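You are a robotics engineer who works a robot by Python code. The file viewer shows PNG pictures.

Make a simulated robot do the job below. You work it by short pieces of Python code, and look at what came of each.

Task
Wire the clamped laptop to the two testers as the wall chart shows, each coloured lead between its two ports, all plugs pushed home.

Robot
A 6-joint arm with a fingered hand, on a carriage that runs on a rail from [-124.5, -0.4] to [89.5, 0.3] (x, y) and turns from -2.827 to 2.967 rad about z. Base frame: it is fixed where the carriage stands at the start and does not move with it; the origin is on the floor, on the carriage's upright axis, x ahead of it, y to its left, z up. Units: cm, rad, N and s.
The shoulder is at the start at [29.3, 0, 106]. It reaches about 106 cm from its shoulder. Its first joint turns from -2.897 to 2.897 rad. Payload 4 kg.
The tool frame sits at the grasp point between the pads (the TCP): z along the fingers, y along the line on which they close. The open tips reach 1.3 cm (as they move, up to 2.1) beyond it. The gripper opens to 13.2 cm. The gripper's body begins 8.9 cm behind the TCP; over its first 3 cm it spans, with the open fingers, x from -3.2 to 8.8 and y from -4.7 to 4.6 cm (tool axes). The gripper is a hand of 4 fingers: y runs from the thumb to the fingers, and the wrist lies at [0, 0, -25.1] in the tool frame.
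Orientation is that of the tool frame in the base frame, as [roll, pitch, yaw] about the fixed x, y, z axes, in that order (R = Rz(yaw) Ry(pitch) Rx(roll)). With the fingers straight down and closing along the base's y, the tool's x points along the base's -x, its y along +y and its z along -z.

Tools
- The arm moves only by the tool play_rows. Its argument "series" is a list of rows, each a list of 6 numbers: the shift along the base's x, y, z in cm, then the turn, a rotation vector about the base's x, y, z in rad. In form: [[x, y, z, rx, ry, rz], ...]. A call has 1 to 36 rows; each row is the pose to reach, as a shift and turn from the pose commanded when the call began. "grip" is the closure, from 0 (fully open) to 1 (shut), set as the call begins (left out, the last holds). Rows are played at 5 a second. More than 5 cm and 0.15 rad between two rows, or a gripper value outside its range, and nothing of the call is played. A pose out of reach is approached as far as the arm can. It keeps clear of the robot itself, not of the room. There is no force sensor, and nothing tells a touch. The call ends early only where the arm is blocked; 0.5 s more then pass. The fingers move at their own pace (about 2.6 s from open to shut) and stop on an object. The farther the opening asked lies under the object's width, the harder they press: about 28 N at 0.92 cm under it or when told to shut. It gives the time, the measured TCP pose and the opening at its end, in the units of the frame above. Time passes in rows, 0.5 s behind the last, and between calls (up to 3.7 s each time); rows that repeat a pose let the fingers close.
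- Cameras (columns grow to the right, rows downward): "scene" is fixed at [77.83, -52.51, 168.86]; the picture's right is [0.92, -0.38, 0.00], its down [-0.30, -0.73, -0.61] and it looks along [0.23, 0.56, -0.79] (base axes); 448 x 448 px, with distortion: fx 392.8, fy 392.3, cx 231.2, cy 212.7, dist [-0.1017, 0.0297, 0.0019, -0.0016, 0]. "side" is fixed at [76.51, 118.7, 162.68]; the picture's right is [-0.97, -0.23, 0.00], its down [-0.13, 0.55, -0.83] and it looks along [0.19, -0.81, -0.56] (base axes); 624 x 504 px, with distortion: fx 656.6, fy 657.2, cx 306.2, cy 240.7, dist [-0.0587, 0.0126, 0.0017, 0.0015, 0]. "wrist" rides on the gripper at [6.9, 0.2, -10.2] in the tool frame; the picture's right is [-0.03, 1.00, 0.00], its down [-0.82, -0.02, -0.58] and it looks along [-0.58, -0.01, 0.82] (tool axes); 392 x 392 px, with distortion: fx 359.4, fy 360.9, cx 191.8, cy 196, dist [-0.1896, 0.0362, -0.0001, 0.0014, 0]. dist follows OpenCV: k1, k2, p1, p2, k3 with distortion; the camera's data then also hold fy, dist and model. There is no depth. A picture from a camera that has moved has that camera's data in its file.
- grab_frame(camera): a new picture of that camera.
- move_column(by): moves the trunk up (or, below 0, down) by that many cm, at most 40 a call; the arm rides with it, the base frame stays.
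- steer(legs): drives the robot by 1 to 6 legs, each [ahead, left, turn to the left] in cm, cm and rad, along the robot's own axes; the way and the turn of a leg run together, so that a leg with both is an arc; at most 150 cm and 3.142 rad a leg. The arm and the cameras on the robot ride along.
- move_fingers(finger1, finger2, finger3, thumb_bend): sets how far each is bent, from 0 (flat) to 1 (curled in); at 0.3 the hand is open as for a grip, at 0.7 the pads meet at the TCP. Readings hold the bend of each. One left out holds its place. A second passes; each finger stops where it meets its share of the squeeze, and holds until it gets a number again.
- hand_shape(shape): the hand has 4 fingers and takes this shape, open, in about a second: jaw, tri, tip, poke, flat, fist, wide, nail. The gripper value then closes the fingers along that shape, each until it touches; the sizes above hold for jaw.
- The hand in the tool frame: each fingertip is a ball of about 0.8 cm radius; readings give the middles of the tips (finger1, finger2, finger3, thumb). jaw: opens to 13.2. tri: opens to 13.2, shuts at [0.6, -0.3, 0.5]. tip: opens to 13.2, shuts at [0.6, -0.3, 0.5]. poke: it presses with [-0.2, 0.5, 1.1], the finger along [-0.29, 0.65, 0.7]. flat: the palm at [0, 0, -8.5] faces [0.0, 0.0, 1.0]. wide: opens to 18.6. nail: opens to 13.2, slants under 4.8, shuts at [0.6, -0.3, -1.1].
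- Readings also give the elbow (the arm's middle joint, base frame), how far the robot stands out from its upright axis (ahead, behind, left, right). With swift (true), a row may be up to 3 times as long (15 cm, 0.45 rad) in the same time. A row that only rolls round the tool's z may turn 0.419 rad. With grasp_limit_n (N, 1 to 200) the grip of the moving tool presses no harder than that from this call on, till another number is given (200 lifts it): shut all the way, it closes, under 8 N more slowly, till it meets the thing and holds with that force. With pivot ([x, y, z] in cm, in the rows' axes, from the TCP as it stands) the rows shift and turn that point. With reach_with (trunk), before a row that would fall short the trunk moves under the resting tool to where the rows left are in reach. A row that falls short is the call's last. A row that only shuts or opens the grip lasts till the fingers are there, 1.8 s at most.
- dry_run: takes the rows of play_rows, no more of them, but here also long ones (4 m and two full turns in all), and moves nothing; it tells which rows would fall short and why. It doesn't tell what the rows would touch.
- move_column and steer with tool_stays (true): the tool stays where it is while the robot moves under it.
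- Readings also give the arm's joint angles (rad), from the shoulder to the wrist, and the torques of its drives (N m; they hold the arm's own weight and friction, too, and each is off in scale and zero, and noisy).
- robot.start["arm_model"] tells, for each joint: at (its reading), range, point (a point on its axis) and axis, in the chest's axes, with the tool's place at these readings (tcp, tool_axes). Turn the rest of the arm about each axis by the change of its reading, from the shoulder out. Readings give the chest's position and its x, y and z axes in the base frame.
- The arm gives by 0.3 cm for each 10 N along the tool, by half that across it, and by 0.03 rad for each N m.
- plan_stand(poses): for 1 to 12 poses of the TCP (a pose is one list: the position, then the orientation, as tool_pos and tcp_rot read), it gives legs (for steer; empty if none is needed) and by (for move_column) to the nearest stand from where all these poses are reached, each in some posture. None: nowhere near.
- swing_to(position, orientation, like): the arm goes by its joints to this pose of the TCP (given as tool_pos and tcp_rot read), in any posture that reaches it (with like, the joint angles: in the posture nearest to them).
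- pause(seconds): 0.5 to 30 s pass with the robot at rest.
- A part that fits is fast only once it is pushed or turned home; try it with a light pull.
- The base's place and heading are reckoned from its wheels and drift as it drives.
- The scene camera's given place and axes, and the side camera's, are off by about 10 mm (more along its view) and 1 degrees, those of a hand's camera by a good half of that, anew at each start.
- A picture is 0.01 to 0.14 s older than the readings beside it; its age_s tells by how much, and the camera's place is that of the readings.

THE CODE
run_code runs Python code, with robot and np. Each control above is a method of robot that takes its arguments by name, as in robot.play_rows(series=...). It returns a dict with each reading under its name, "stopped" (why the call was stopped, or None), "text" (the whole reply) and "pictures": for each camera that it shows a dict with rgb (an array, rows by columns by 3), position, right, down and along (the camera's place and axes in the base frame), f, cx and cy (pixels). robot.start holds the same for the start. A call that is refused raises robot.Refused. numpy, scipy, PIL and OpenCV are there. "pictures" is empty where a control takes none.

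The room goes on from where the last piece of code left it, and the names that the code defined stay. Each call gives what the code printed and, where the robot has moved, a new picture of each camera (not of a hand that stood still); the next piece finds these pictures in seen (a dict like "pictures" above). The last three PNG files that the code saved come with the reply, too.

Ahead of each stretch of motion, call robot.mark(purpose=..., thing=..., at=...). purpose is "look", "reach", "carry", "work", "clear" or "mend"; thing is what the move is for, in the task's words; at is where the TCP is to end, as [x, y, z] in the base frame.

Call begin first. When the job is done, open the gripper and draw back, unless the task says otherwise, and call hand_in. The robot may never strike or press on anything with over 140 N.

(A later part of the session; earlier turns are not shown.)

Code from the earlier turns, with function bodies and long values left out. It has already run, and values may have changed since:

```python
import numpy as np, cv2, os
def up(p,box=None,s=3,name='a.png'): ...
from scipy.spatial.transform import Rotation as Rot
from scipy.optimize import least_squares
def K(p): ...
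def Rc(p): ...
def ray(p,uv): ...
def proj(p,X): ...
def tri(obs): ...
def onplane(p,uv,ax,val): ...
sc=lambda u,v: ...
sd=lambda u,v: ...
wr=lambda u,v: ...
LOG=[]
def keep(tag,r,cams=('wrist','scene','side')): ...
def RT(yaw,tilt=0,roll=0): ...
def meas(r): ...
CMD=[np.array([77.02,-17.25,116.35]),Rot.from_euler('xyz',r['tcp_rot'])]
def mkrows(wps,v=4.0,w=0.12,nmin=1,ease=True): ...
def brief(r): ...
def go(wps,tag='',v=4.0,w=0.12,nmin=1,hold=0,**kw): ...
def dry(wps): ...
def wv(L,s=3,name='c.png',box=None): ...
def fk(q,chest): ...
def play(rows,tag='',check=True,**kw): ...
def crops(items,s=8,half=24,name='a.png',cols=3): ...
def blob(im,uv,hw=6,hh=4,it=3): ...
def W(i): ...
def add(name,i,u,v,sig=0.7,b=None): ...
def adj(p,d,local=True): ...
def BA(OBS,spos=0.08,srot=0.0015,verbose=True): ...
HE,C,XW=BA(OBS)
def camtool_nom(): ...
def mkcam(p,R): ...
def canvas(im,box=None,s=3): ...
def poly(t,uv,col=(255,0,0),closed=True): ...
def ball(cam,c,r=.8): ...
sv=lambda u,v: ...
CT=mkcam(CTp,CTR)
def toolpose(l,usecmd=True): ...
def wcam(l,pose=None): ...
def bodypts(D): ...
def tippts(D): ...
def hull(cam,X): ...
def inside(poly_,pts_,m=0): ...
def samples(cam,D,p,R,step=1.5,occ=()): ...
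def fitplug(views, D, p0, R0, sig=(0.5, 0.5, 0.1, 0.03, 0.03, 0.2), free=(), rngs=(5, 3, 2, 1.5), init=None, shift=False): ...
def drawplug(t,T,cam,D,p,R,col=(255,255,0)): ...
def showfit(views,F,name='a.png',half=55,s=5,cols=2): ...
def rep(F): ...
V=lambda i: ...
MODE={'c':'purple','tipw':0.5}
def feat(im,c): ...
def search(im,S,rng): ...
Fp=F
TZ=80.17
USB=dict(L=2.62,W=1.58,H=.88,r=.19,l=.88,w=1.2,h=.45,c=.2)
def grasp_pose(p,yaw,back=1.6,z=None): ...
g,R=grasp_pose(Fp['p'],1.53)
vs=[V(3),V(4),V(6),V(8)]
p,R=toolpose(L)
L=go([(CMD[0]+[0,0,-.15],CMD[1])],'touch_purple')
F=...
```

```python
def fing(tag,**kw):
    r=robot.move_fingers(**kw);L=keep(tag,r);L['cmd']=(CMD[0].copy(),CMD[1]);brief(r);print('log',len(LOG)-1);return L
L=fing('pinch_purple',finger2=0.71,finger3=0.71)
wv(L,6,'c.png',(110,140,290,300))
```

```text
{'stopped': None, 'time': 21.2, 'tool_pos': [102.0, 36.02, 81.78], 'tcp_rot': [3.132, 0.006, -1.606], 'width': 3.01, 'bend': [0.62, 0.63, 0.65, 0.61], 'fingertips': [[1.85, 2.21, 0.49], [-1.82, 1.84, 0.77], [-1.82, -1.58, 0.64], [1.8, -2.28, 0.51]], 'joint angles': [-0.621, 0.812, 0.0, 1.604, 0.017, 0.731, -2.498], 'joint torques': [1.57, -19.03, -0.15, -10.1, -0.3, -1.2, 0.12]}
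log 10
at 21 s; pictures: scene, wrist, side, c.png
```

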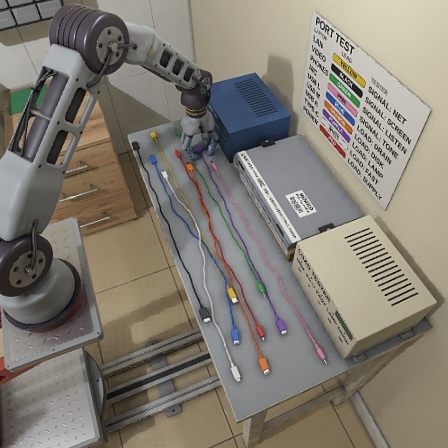

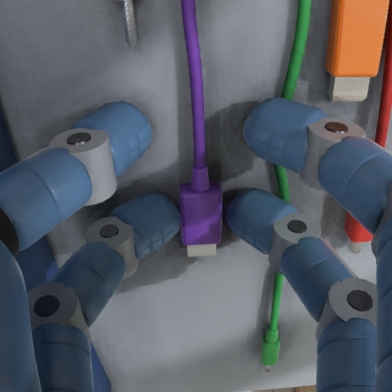

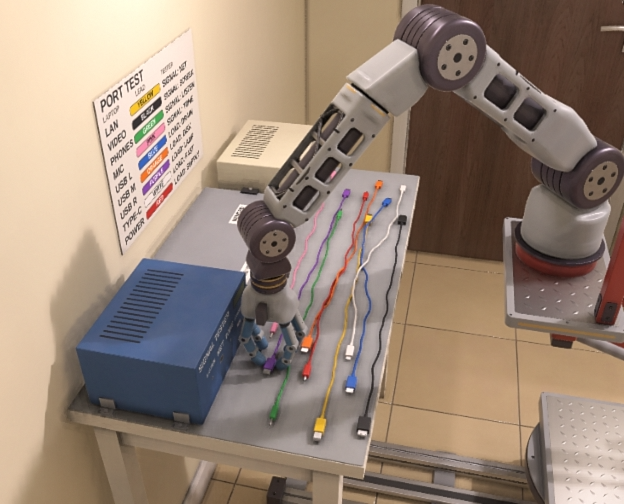

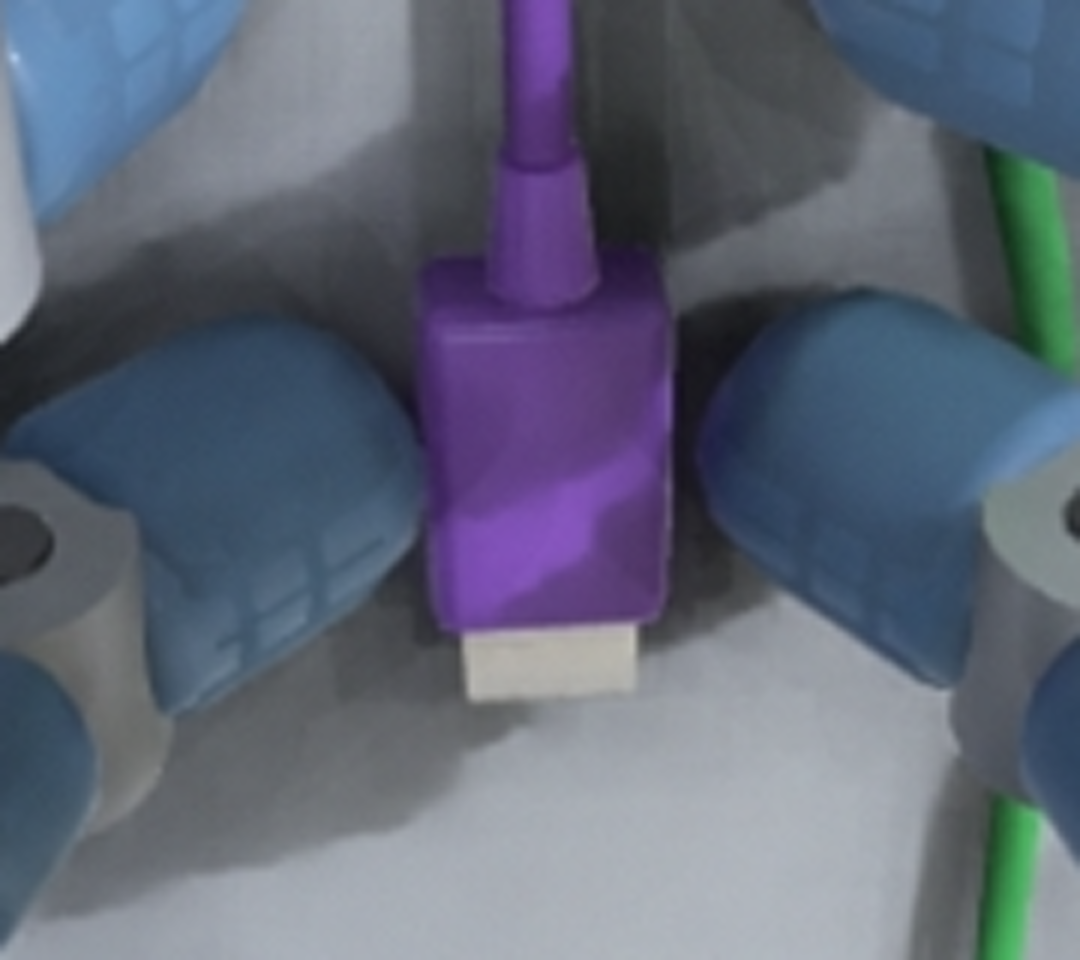

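```python
robot.mark(purpose='reach',thing='purple lead, left plug',at=[102.07,36.07,81.5])
L=go([(CMD[0]+[0,0,.2],CMD[1])],'pinch_purple2',hold=4,grip=0.96)
wv(L,6,'c.png',(110,100,290,300))
```

```text
{'stopped': None, 'time': 22.7, 'tool_pos': [101.94, 36.12, 81.62], 'tcp_rot': [3.138, -0.001, -1.61], 'width': 1.38, 'bend': [0.74, 0.67, 0.68, 0.66], 'fingertips': [[1.84, 0.23, -0.15], [-1.79, 1.29, 0.66], [-1.82, -1.2, 0.48], [1.81, -0.78, 0.03]], 'joint angles': [-0.625, 0.812, 0.0, 1.604, 0.003, 0.724, -2.48], 'joint torques': [-0.41, -22.9, -0.08, -8.72, 0.06, -0.14, 0.02]}
cmd [102.074  36.068  81.5  ] meas-cmd [-0.134  0.052  0.12 ] [-0.001, 0.004, 0.002] log 11
at 24 s; pictures: scene, wrist, side, c.png
```

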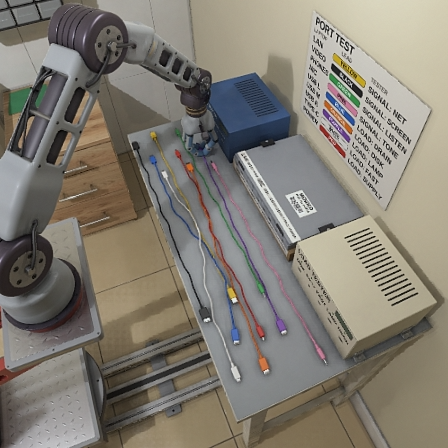

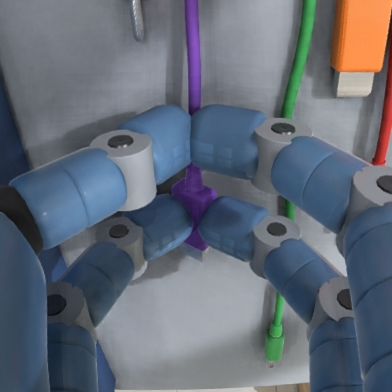

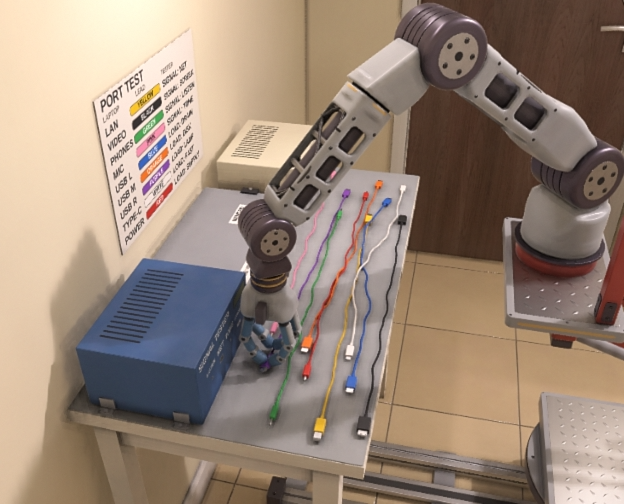

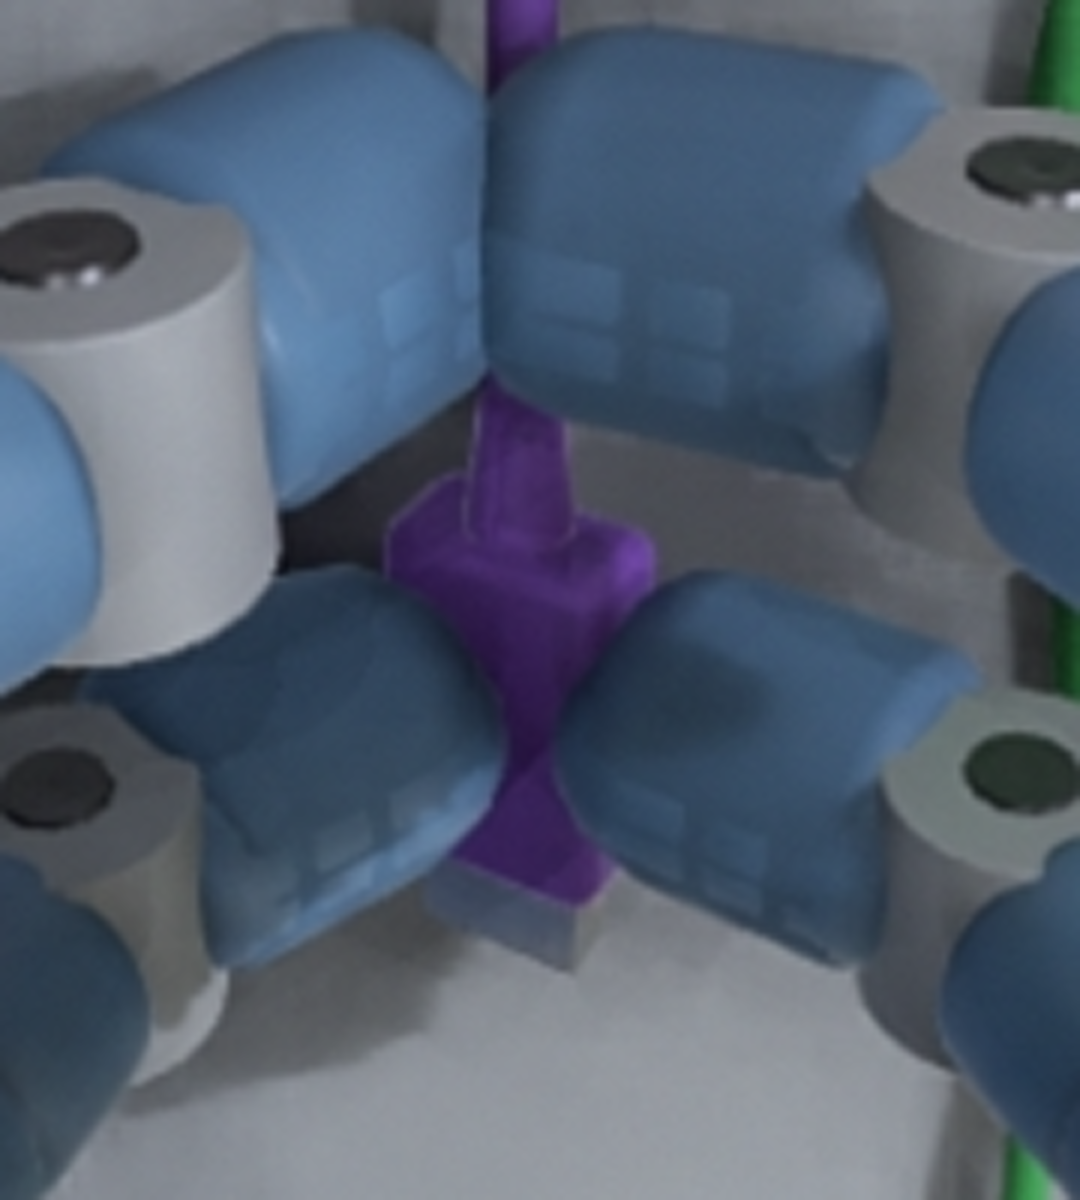

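```python
def track(a,b,uv,h=9,rng=14):
    A=a.astype(np.float32);B=b.astype(np.float32);u,v=int(round(uv[0])),int(round(uv[1]))
    Ap=cv2.copyMakeBorder(A,40,40,40,40,cv2.BORDER_REPLICATE);Bp=cv2.copyMakeBorder(B,40,40,40,40,cv2.BORDER_REPLICATE)
    t=Ap[v+40-h:v+41+h,u+40-h:u+41+h];s=Bp[v+40-h-rng:v+41+h+rng,u+40-h-rng:u+41+h+rng]
    m=cv2.matchTemplate(s,t,cv2.TM_CCOEFF_NORMED);j,i=np.unravel_index(m.argmax(),m.shape)
    f=lambda a,b,c:(a-c)/(2*(a-2*b+c))
    try: du=f(*m[j,i-1:i+2]);dv=f(*m[j-1:j+2,i])
    except Exception: du=dv=0
    return np.array([uv[0]+i-rng+du,uv[1]+j-rng+dv]),m.max()
c8=wcam(LOG[8])
fe=[(wr(412,135),80.62),(wr(1028,308),80.8),(wr(1120,308),80.8),(wr(1020,232),81.0),(wr(828,1100),80.8),(wr(835,1010),80.7)]
X=np.array([onplane(c8,uv,2,z) for uv,z in fe])
for i in (9,10,11):
    tr=[track(W(8)['rgb'],W(i)['rgb'],uv,7) for uv,z in fe];uv=np.array([t[0] for t in tr])
    p,R=toolpose(LOG[i])
    def res(x): return np.r_[(proj(wcam(None,(p+x[:3],Rot.from_rotvec(x[3:])*R)),X)-uv).ravel()/.3,x[3:]/.001]
    s=least_squares(res,np.zeros(6),loss='soft_l1');print(i,'pose',p,'from picture',p+s.x[:3],s.x[3:],np.round([t[1] for t in tr],2),np.round(s.fun[:12]*.3,1))
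print(toolpose(LOG[8])[0])
```

```text
9 pose [102.106  36.093  81.376] from picture [102.079  36.147  81.382] [ 0. -0.  0.] [0.94 0.98 0.99 0.99 0.98 0.99] [ 0.   0.1 -0.  -0.1 -0.1  0.   0.1 -0.2  0.   0.1  0.  -0. ]
10 pose [101.904  36.082  81.742] from picture [101.842  36.154  81.682] [-0.  0. -0.] [0.89 0.97 0.99 1.   0.97 0.98] [-0.1 -0.8 -0.   0.1  0.1  0.1 -0.1  0.2  0.  -0.   0.1 -0.1]
11 pose [102.01   36.1    81.637] from picture [102.061  36.236  81.853] [ 0.002 -0.    -0.   ] [0.93 0.97 0.99 0.99 0.98 0.97] [ 0.4  0.1 -0.1 -0.3  0.  -0.  -0.1 -0.1 -0.1  0.2 -0.   0.2]
[102.043  36.135  81.416]
at 24 s; pictures: none, as the robot has not moved
```

```python
robot.mark(purpose='mend',thing='purple plug rolled in the pinch: let it lie flat',at=[102.07,36.07,81.55])
L=go([(CMD[0]+[0,0,.05],CMD[1])],'open_purple',hold=3,grip=0.8,grasp_limit_n=5)
wv(L,6,'c.png',(110,100,290,300))
def handfit(L,D,c,p0,sig=(.3,.3,.08,.05,.03,.15),occ=None,R0=None,name='a.png',rngs=(5,3,2,1.5),show=True,init=None):
    MODE['c']=c;ft=np.array(L['r']['fingertips'])
    if occ is None: occ=[ball(CT,q,.85) for q in ft]
    vs=[(L['p']['wrist']['rgb'],CT,occ)]
    F=fitplug(vs,D,np.array(p0,float),R0 or RT(0).inv(),sig=sig,rngs=rngs,init=init)
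    F['rpy']=(RT(0)*F['R']).as_euler('xyz');print('in hand p',F['p'],'rpy(level hand)',F['rpy'],'sd',F['sd'][:6],'rms %.2f'%F['rms'])
    if show: showfit(vs,F,name,half=60,s=7)
    return F
F=handfit(L,USB,'purple',[-3.4,0,.9],rngs=(8,5,3,2,1.5))
```

```text
{'stopped': None, 'time': 27.1, 'tool_pos': [101.91, 36.13, 81.5], 'tcp_rot': [3.138, -0.001, -1.612], 'width': 2.66, 'bend': [0.62, 0.62, 0.62, 0.62], 'fingertips': [[1.75, 2.17, 0.54], [-1.75, 2.14, 0.45], [-1.74, -2.11, 0.61], [1.83, -2.1, 0.5]], 'joint angles': [-0.625, 0.815, 0.0, 1.604, 0.003, 0.724, -2.478], 'joint torques': [0.12, -24.25, -0.18, -10.13, 0.0, -0.07, -0.02]}
cmd [102.074  36.068  81.55 ] meas-cmd [-0.164  0.062 -0.05 ] [-0.001, 0.004, -0.0] log 12
in hand p [-3.333  0.006  0.895] rpy(level hand) [ 0.007  0.029 -0.013] sd [0.057 0.009 0.061 0.028 0.015 0.007] rms 0.20
at 27 s; pictures: scene, wrist, side, c.png, a.png
```

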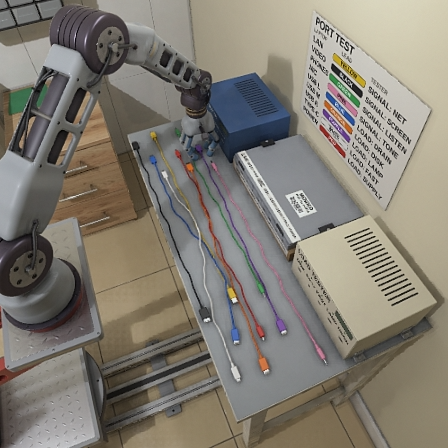

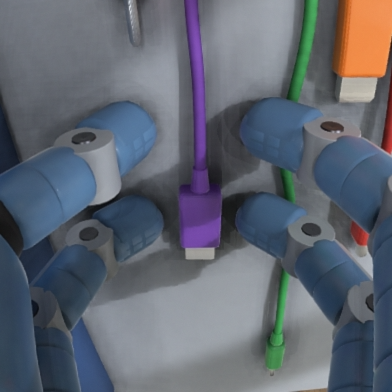

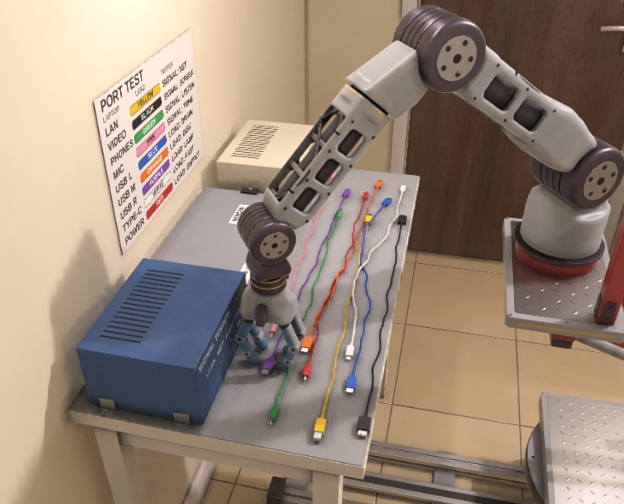

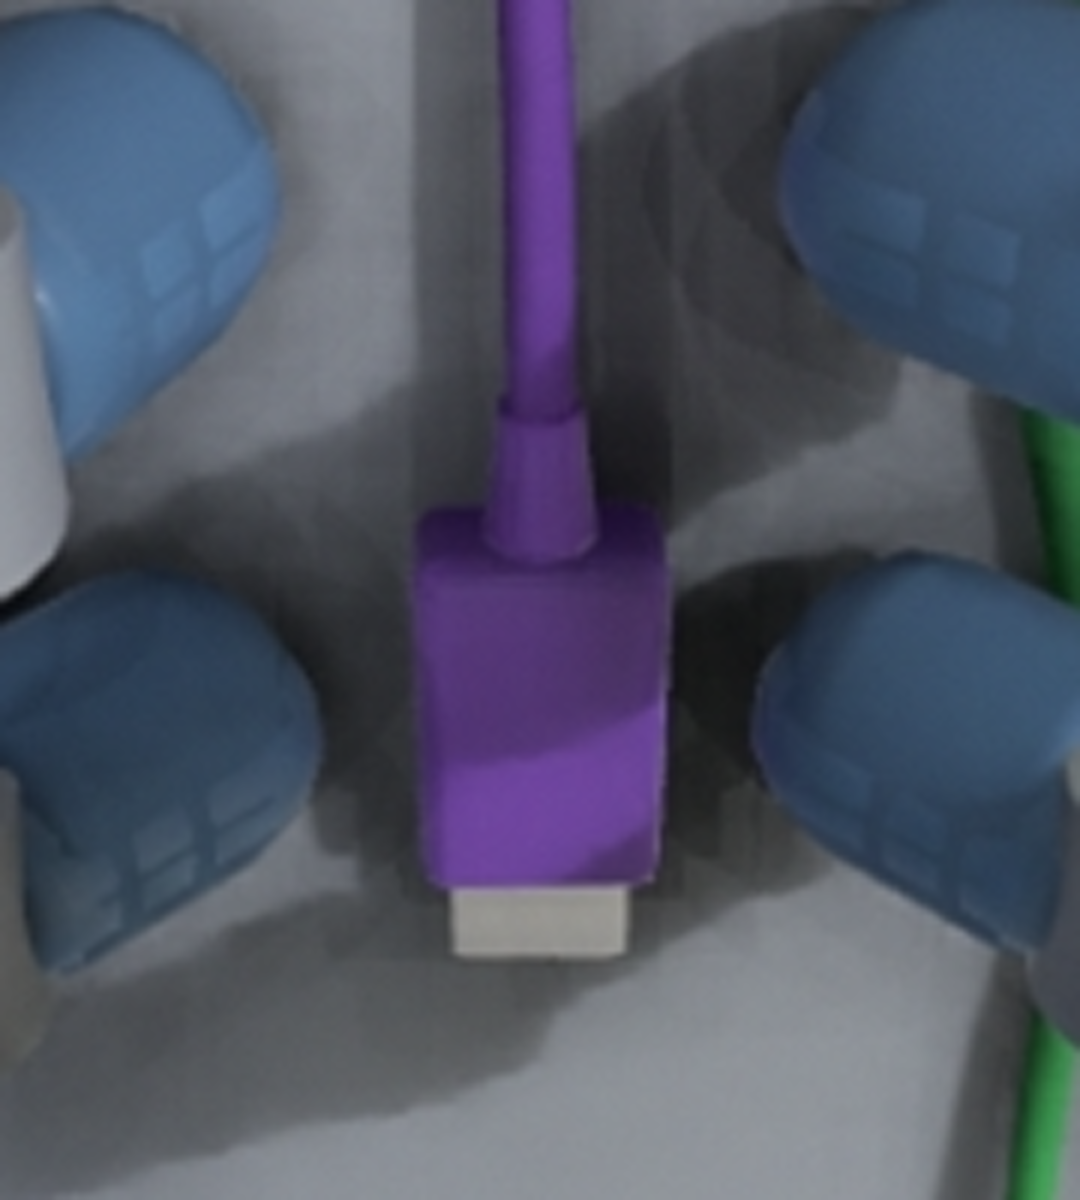

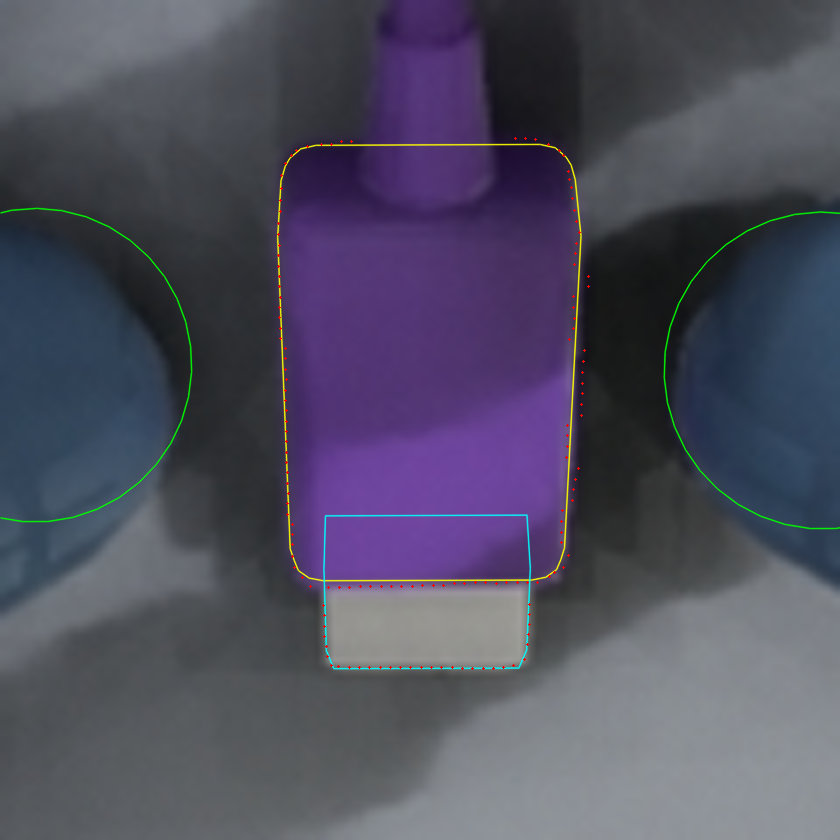

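```python
robot.mark(purpose='reach',thing='purple lead, left plug',at=[102.07,36.07,81.42])
L=go([(CMD[0]+[0,0,-.13],CMD[1])],'pinch_purple3',hold=7,grip=0.92,grasp_limit_n=5)
wv(L,6,'c.png',(110,100,290,300))
F=handfit(L,USB,'purple',[-3.35,0,.85],sig=(.3,.3,.08,.2,.03,.15))
```

```text
{'stopped': None, 'time': 28.9, 'tool_pos': [102.04, 36.09, 81.52], 'tcp_rot': [3.138, 0.001, -1.612], 'width': 1.02, 'bend': [0.67, 0.66, 0.66, 0.67], 'fingertips': [[1.8, 1.32, 0.49], [-1.85, 1.43, 0.61], [-1.9, -1.48, 0.63], [1.87, -1.29, 0.45]], 'joint angles': [-0.623, 0.815, 0.0, 1.602, 0.005, 0.723, -2.482], 'joint torques': [-0.44, -22.06, -0.46, -8.6, 0.08, -0.05, 0.01]}
cmd [102.074  36.068  81.42 ] meas-cmd [-0.034  0.022  0.1  ] [0.001, 0.004, -0.0] log 13
in hand p [-3.286 -0.019  0.861] rpy(level hand) [ 0.024  0.034 -0.016] sd [0.061 0.011 0.065 0.042 0.016 0.009] rms 0.19
at 29 s; pictures: scene, wrist, side, c.png, a.png
```

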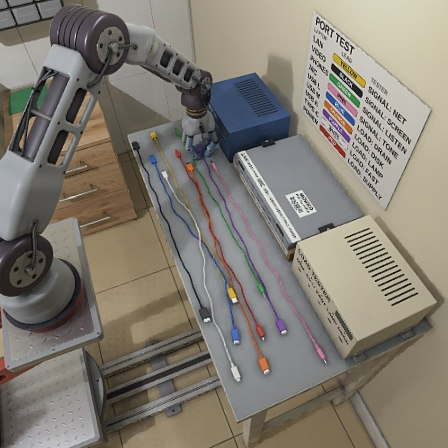

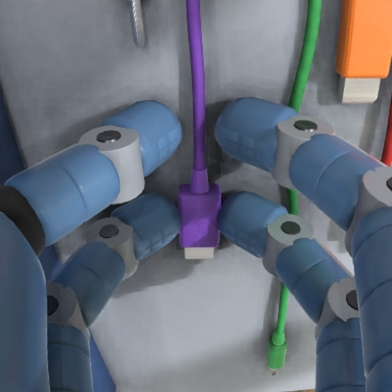

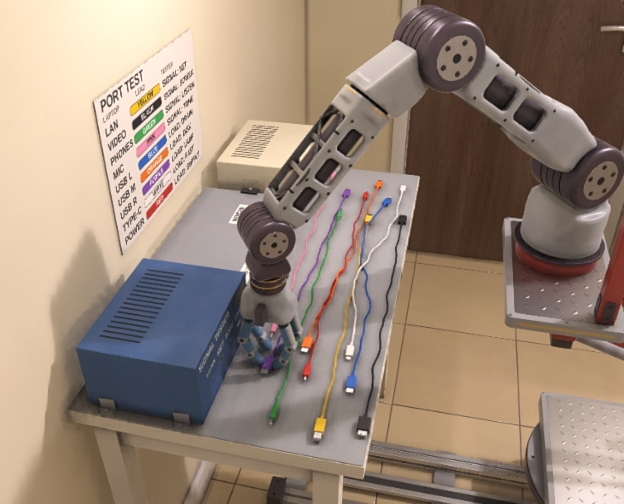

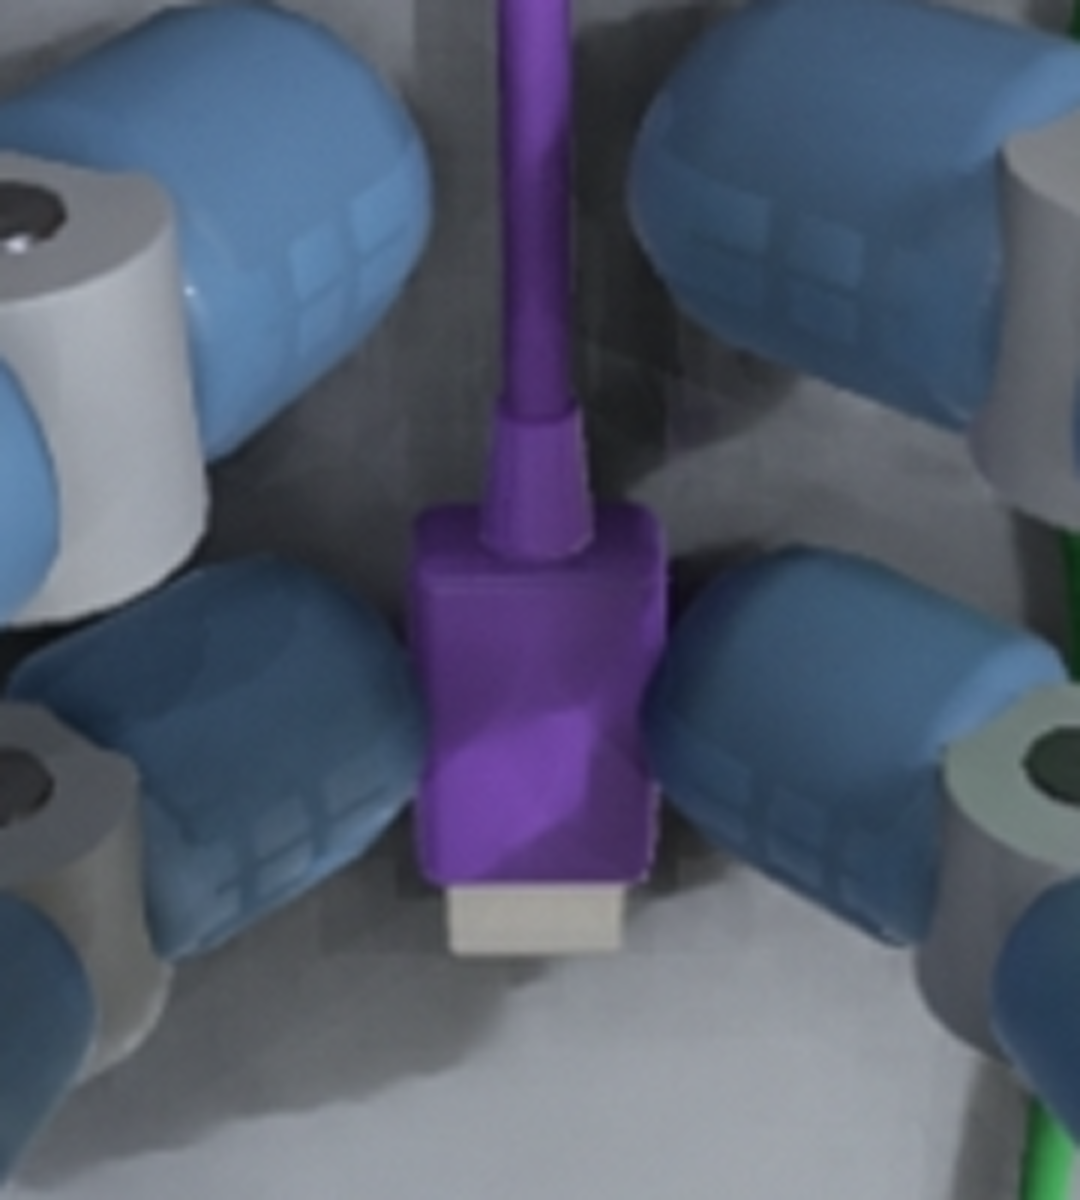

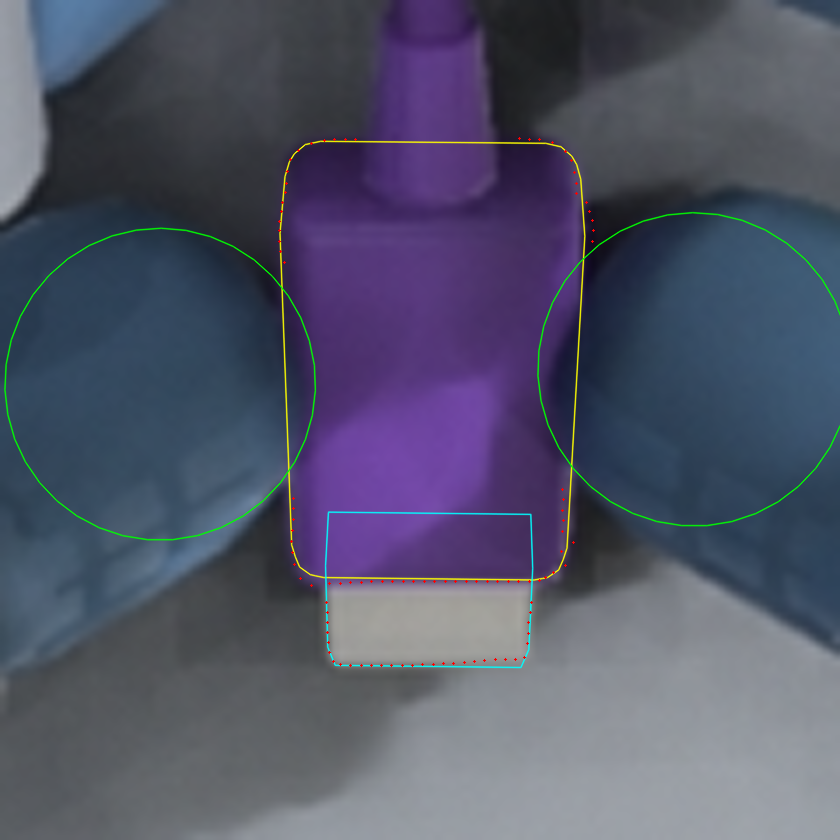

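```python
robot.mark(purpose='carry',thing='purple lead, to laptop USB R',at=[101.5,35,85.5])
L=go([(CMD[0]+[0,0,1.6],CMD[1]),(CMD[0]+[-.6,-1,4],CMD[1])],'lift_purple',v=1.0)
wv(L,3,'c.png')
F=handfit(L,USB,'purple',[-3.3,0,.86],sig=(.3,.3,.1,.2,.2,.15))
up(L['p']['side'],(230,280,340,390),8,'b.png')
```

```text
{'stopped': None, 'time': 30.8, 'tool_pos': [101.47, 35.09, 85.44], 'tcp_rot': [3.138, -0.001, -1.61], 'width': 1.13, 'bend': [0.67, 0.66, 0.66, 0.67], 'fingertips': [[1.8, 1.32, 0.49], [-1.76, 1.37, 0.49], [-1.85, -1.47, 0.6], [1.87, -1.29, 0.45]], 'joint angles': [-0.616, 0.735, 0.0, 1.637, 0.003, 0.77, -2.487], 'joint torques': [-0.47, -22.78, -0.35, -10.7, -0.03, 0.01, 0.04]}
cmd [101.474  35.068  85.42 ] meas-cmd [-0.004  0.022  0.02 ] [-0.001, 0.004, 0.002] log 14
in hand p [-3.452  0.007  0.865] rpy(level hand) [ 0.053 -0.079 -0.011] sd [0.076 0.022 0.069 0.039 0.042 0.012] rms 0.11
at 31 s; pictures: scene, wrist, side, c.png, a.png, b.png
```

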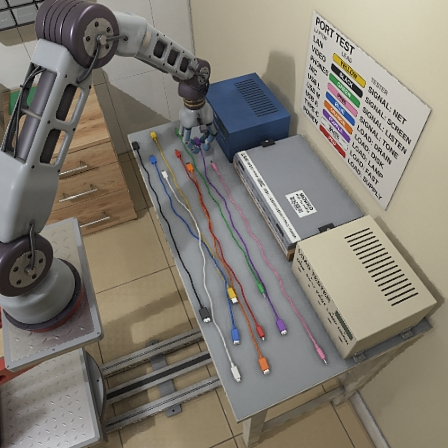

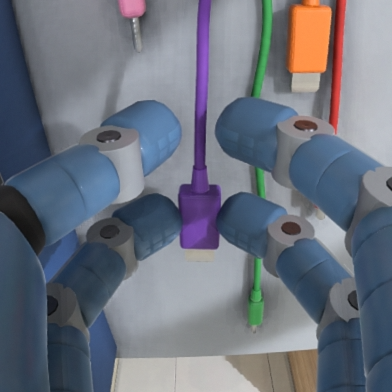

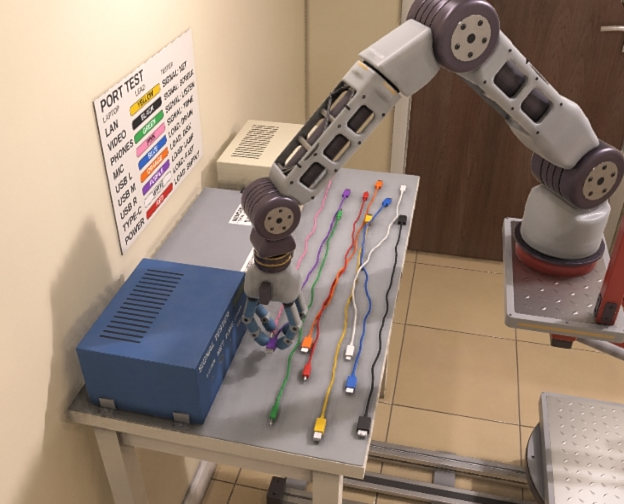

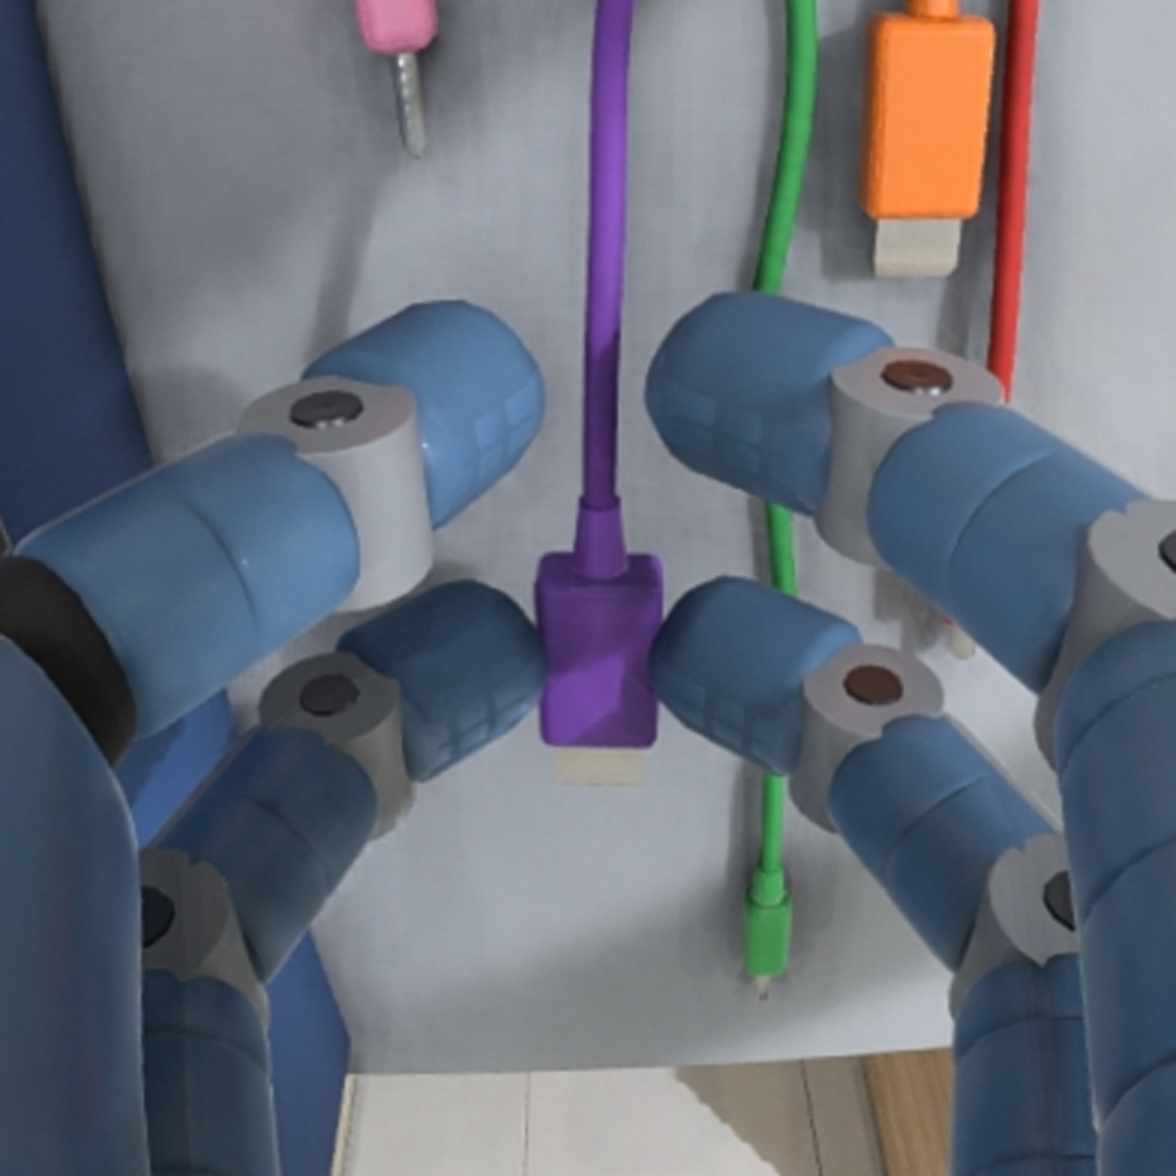

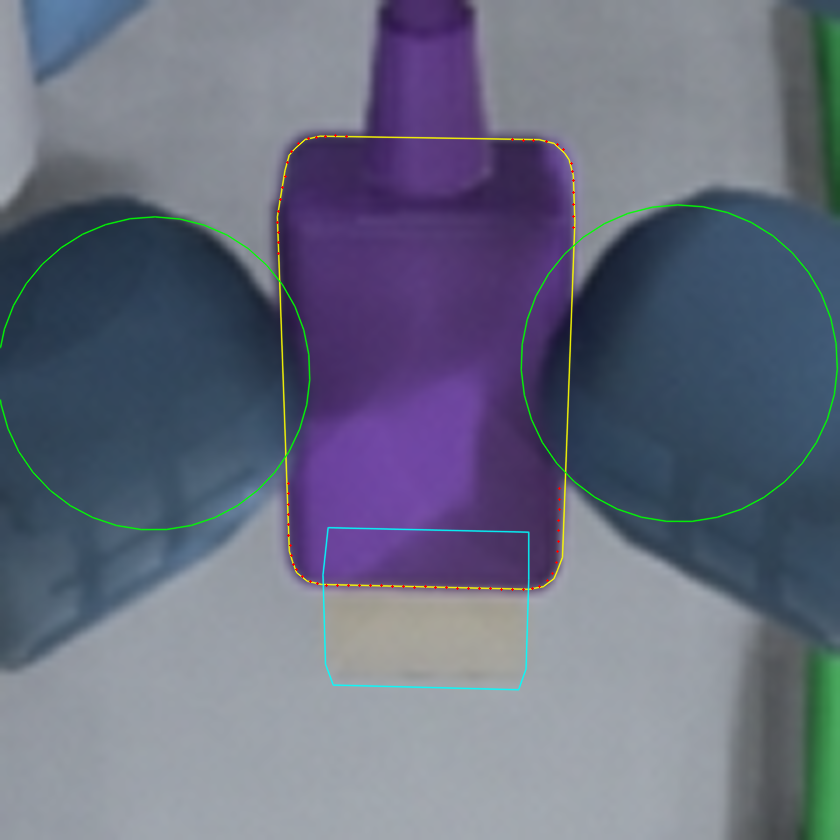

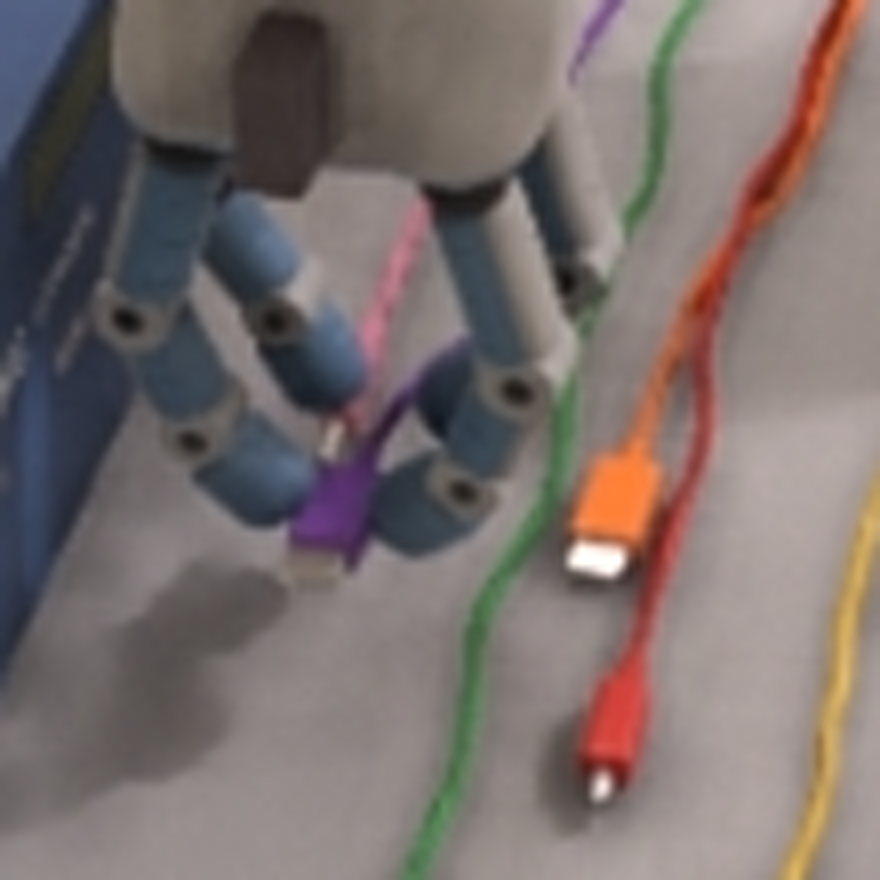

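```python
PORT={k:XW[k].copy() for k in ['DISK','SUPPLY','FAST','LAMP','DRAIN','POWER','TYPEC','USBR','USBM','USBL','MIC','PHONES','TONE','LISTEN']}
robot.mark(purpose='carry',thing='purple lead, to laptop USB R',at=[103.3,1.13,86.1])
L=go([([100.3,29,87.8],RT(.85)),([100.3,16,88.2],RT(.15)),([102,4,86.8],RT(0)),([103.3,1.13,86.1],RT(0))],'pre_purple',v=3.5)
wv(L,3,'c.png')
F=handfit(L,USB,'purple',F['p'],sig=(.3,.3,.1,.2,.2,.15),R0=F['R'])
up(L['p']['side'],(230,170,420,390),5,'b.png')
```

```text
{'stopped': None, 'time': 35.1, 'tool_pos': [103.5, 1.11, 85.99], 'tcp_rot': [3.141, -0.002, 3.142], 'width': 1.07, 'bend': [0.67, 0.66, 0.67, 0.67], 'fingertips': [[1.8, 1.32, 0.49], [-1.76, 1.37, 0.49], [-1.82, -1.31, 0.52], [1.87, -1.29, 0.45]], 'joint angles': [-0.019, 0.571, 0.0, 1.955, 0.003, 0.618, -1.557], 'joint torques': [-0.78, -19.87, -0.15, -8.62, -0.04, -0.09, 0.03]}
cmd [103.3    1.13  86.1 ] meas-cmd [ 0.2  -0.02 -0.11] [0.001, 0.002, 0.0] log 15
in hand p [-3.334  0.042  0.872] rpy(level hand) [ 0.042  0.022 -0.016] sd [0.057 0.015 0.074 0.039 0.018 0.007] rms 0.20
at 35 s; pictures: scene, wrist, side, c.png, a.png, b.png
```

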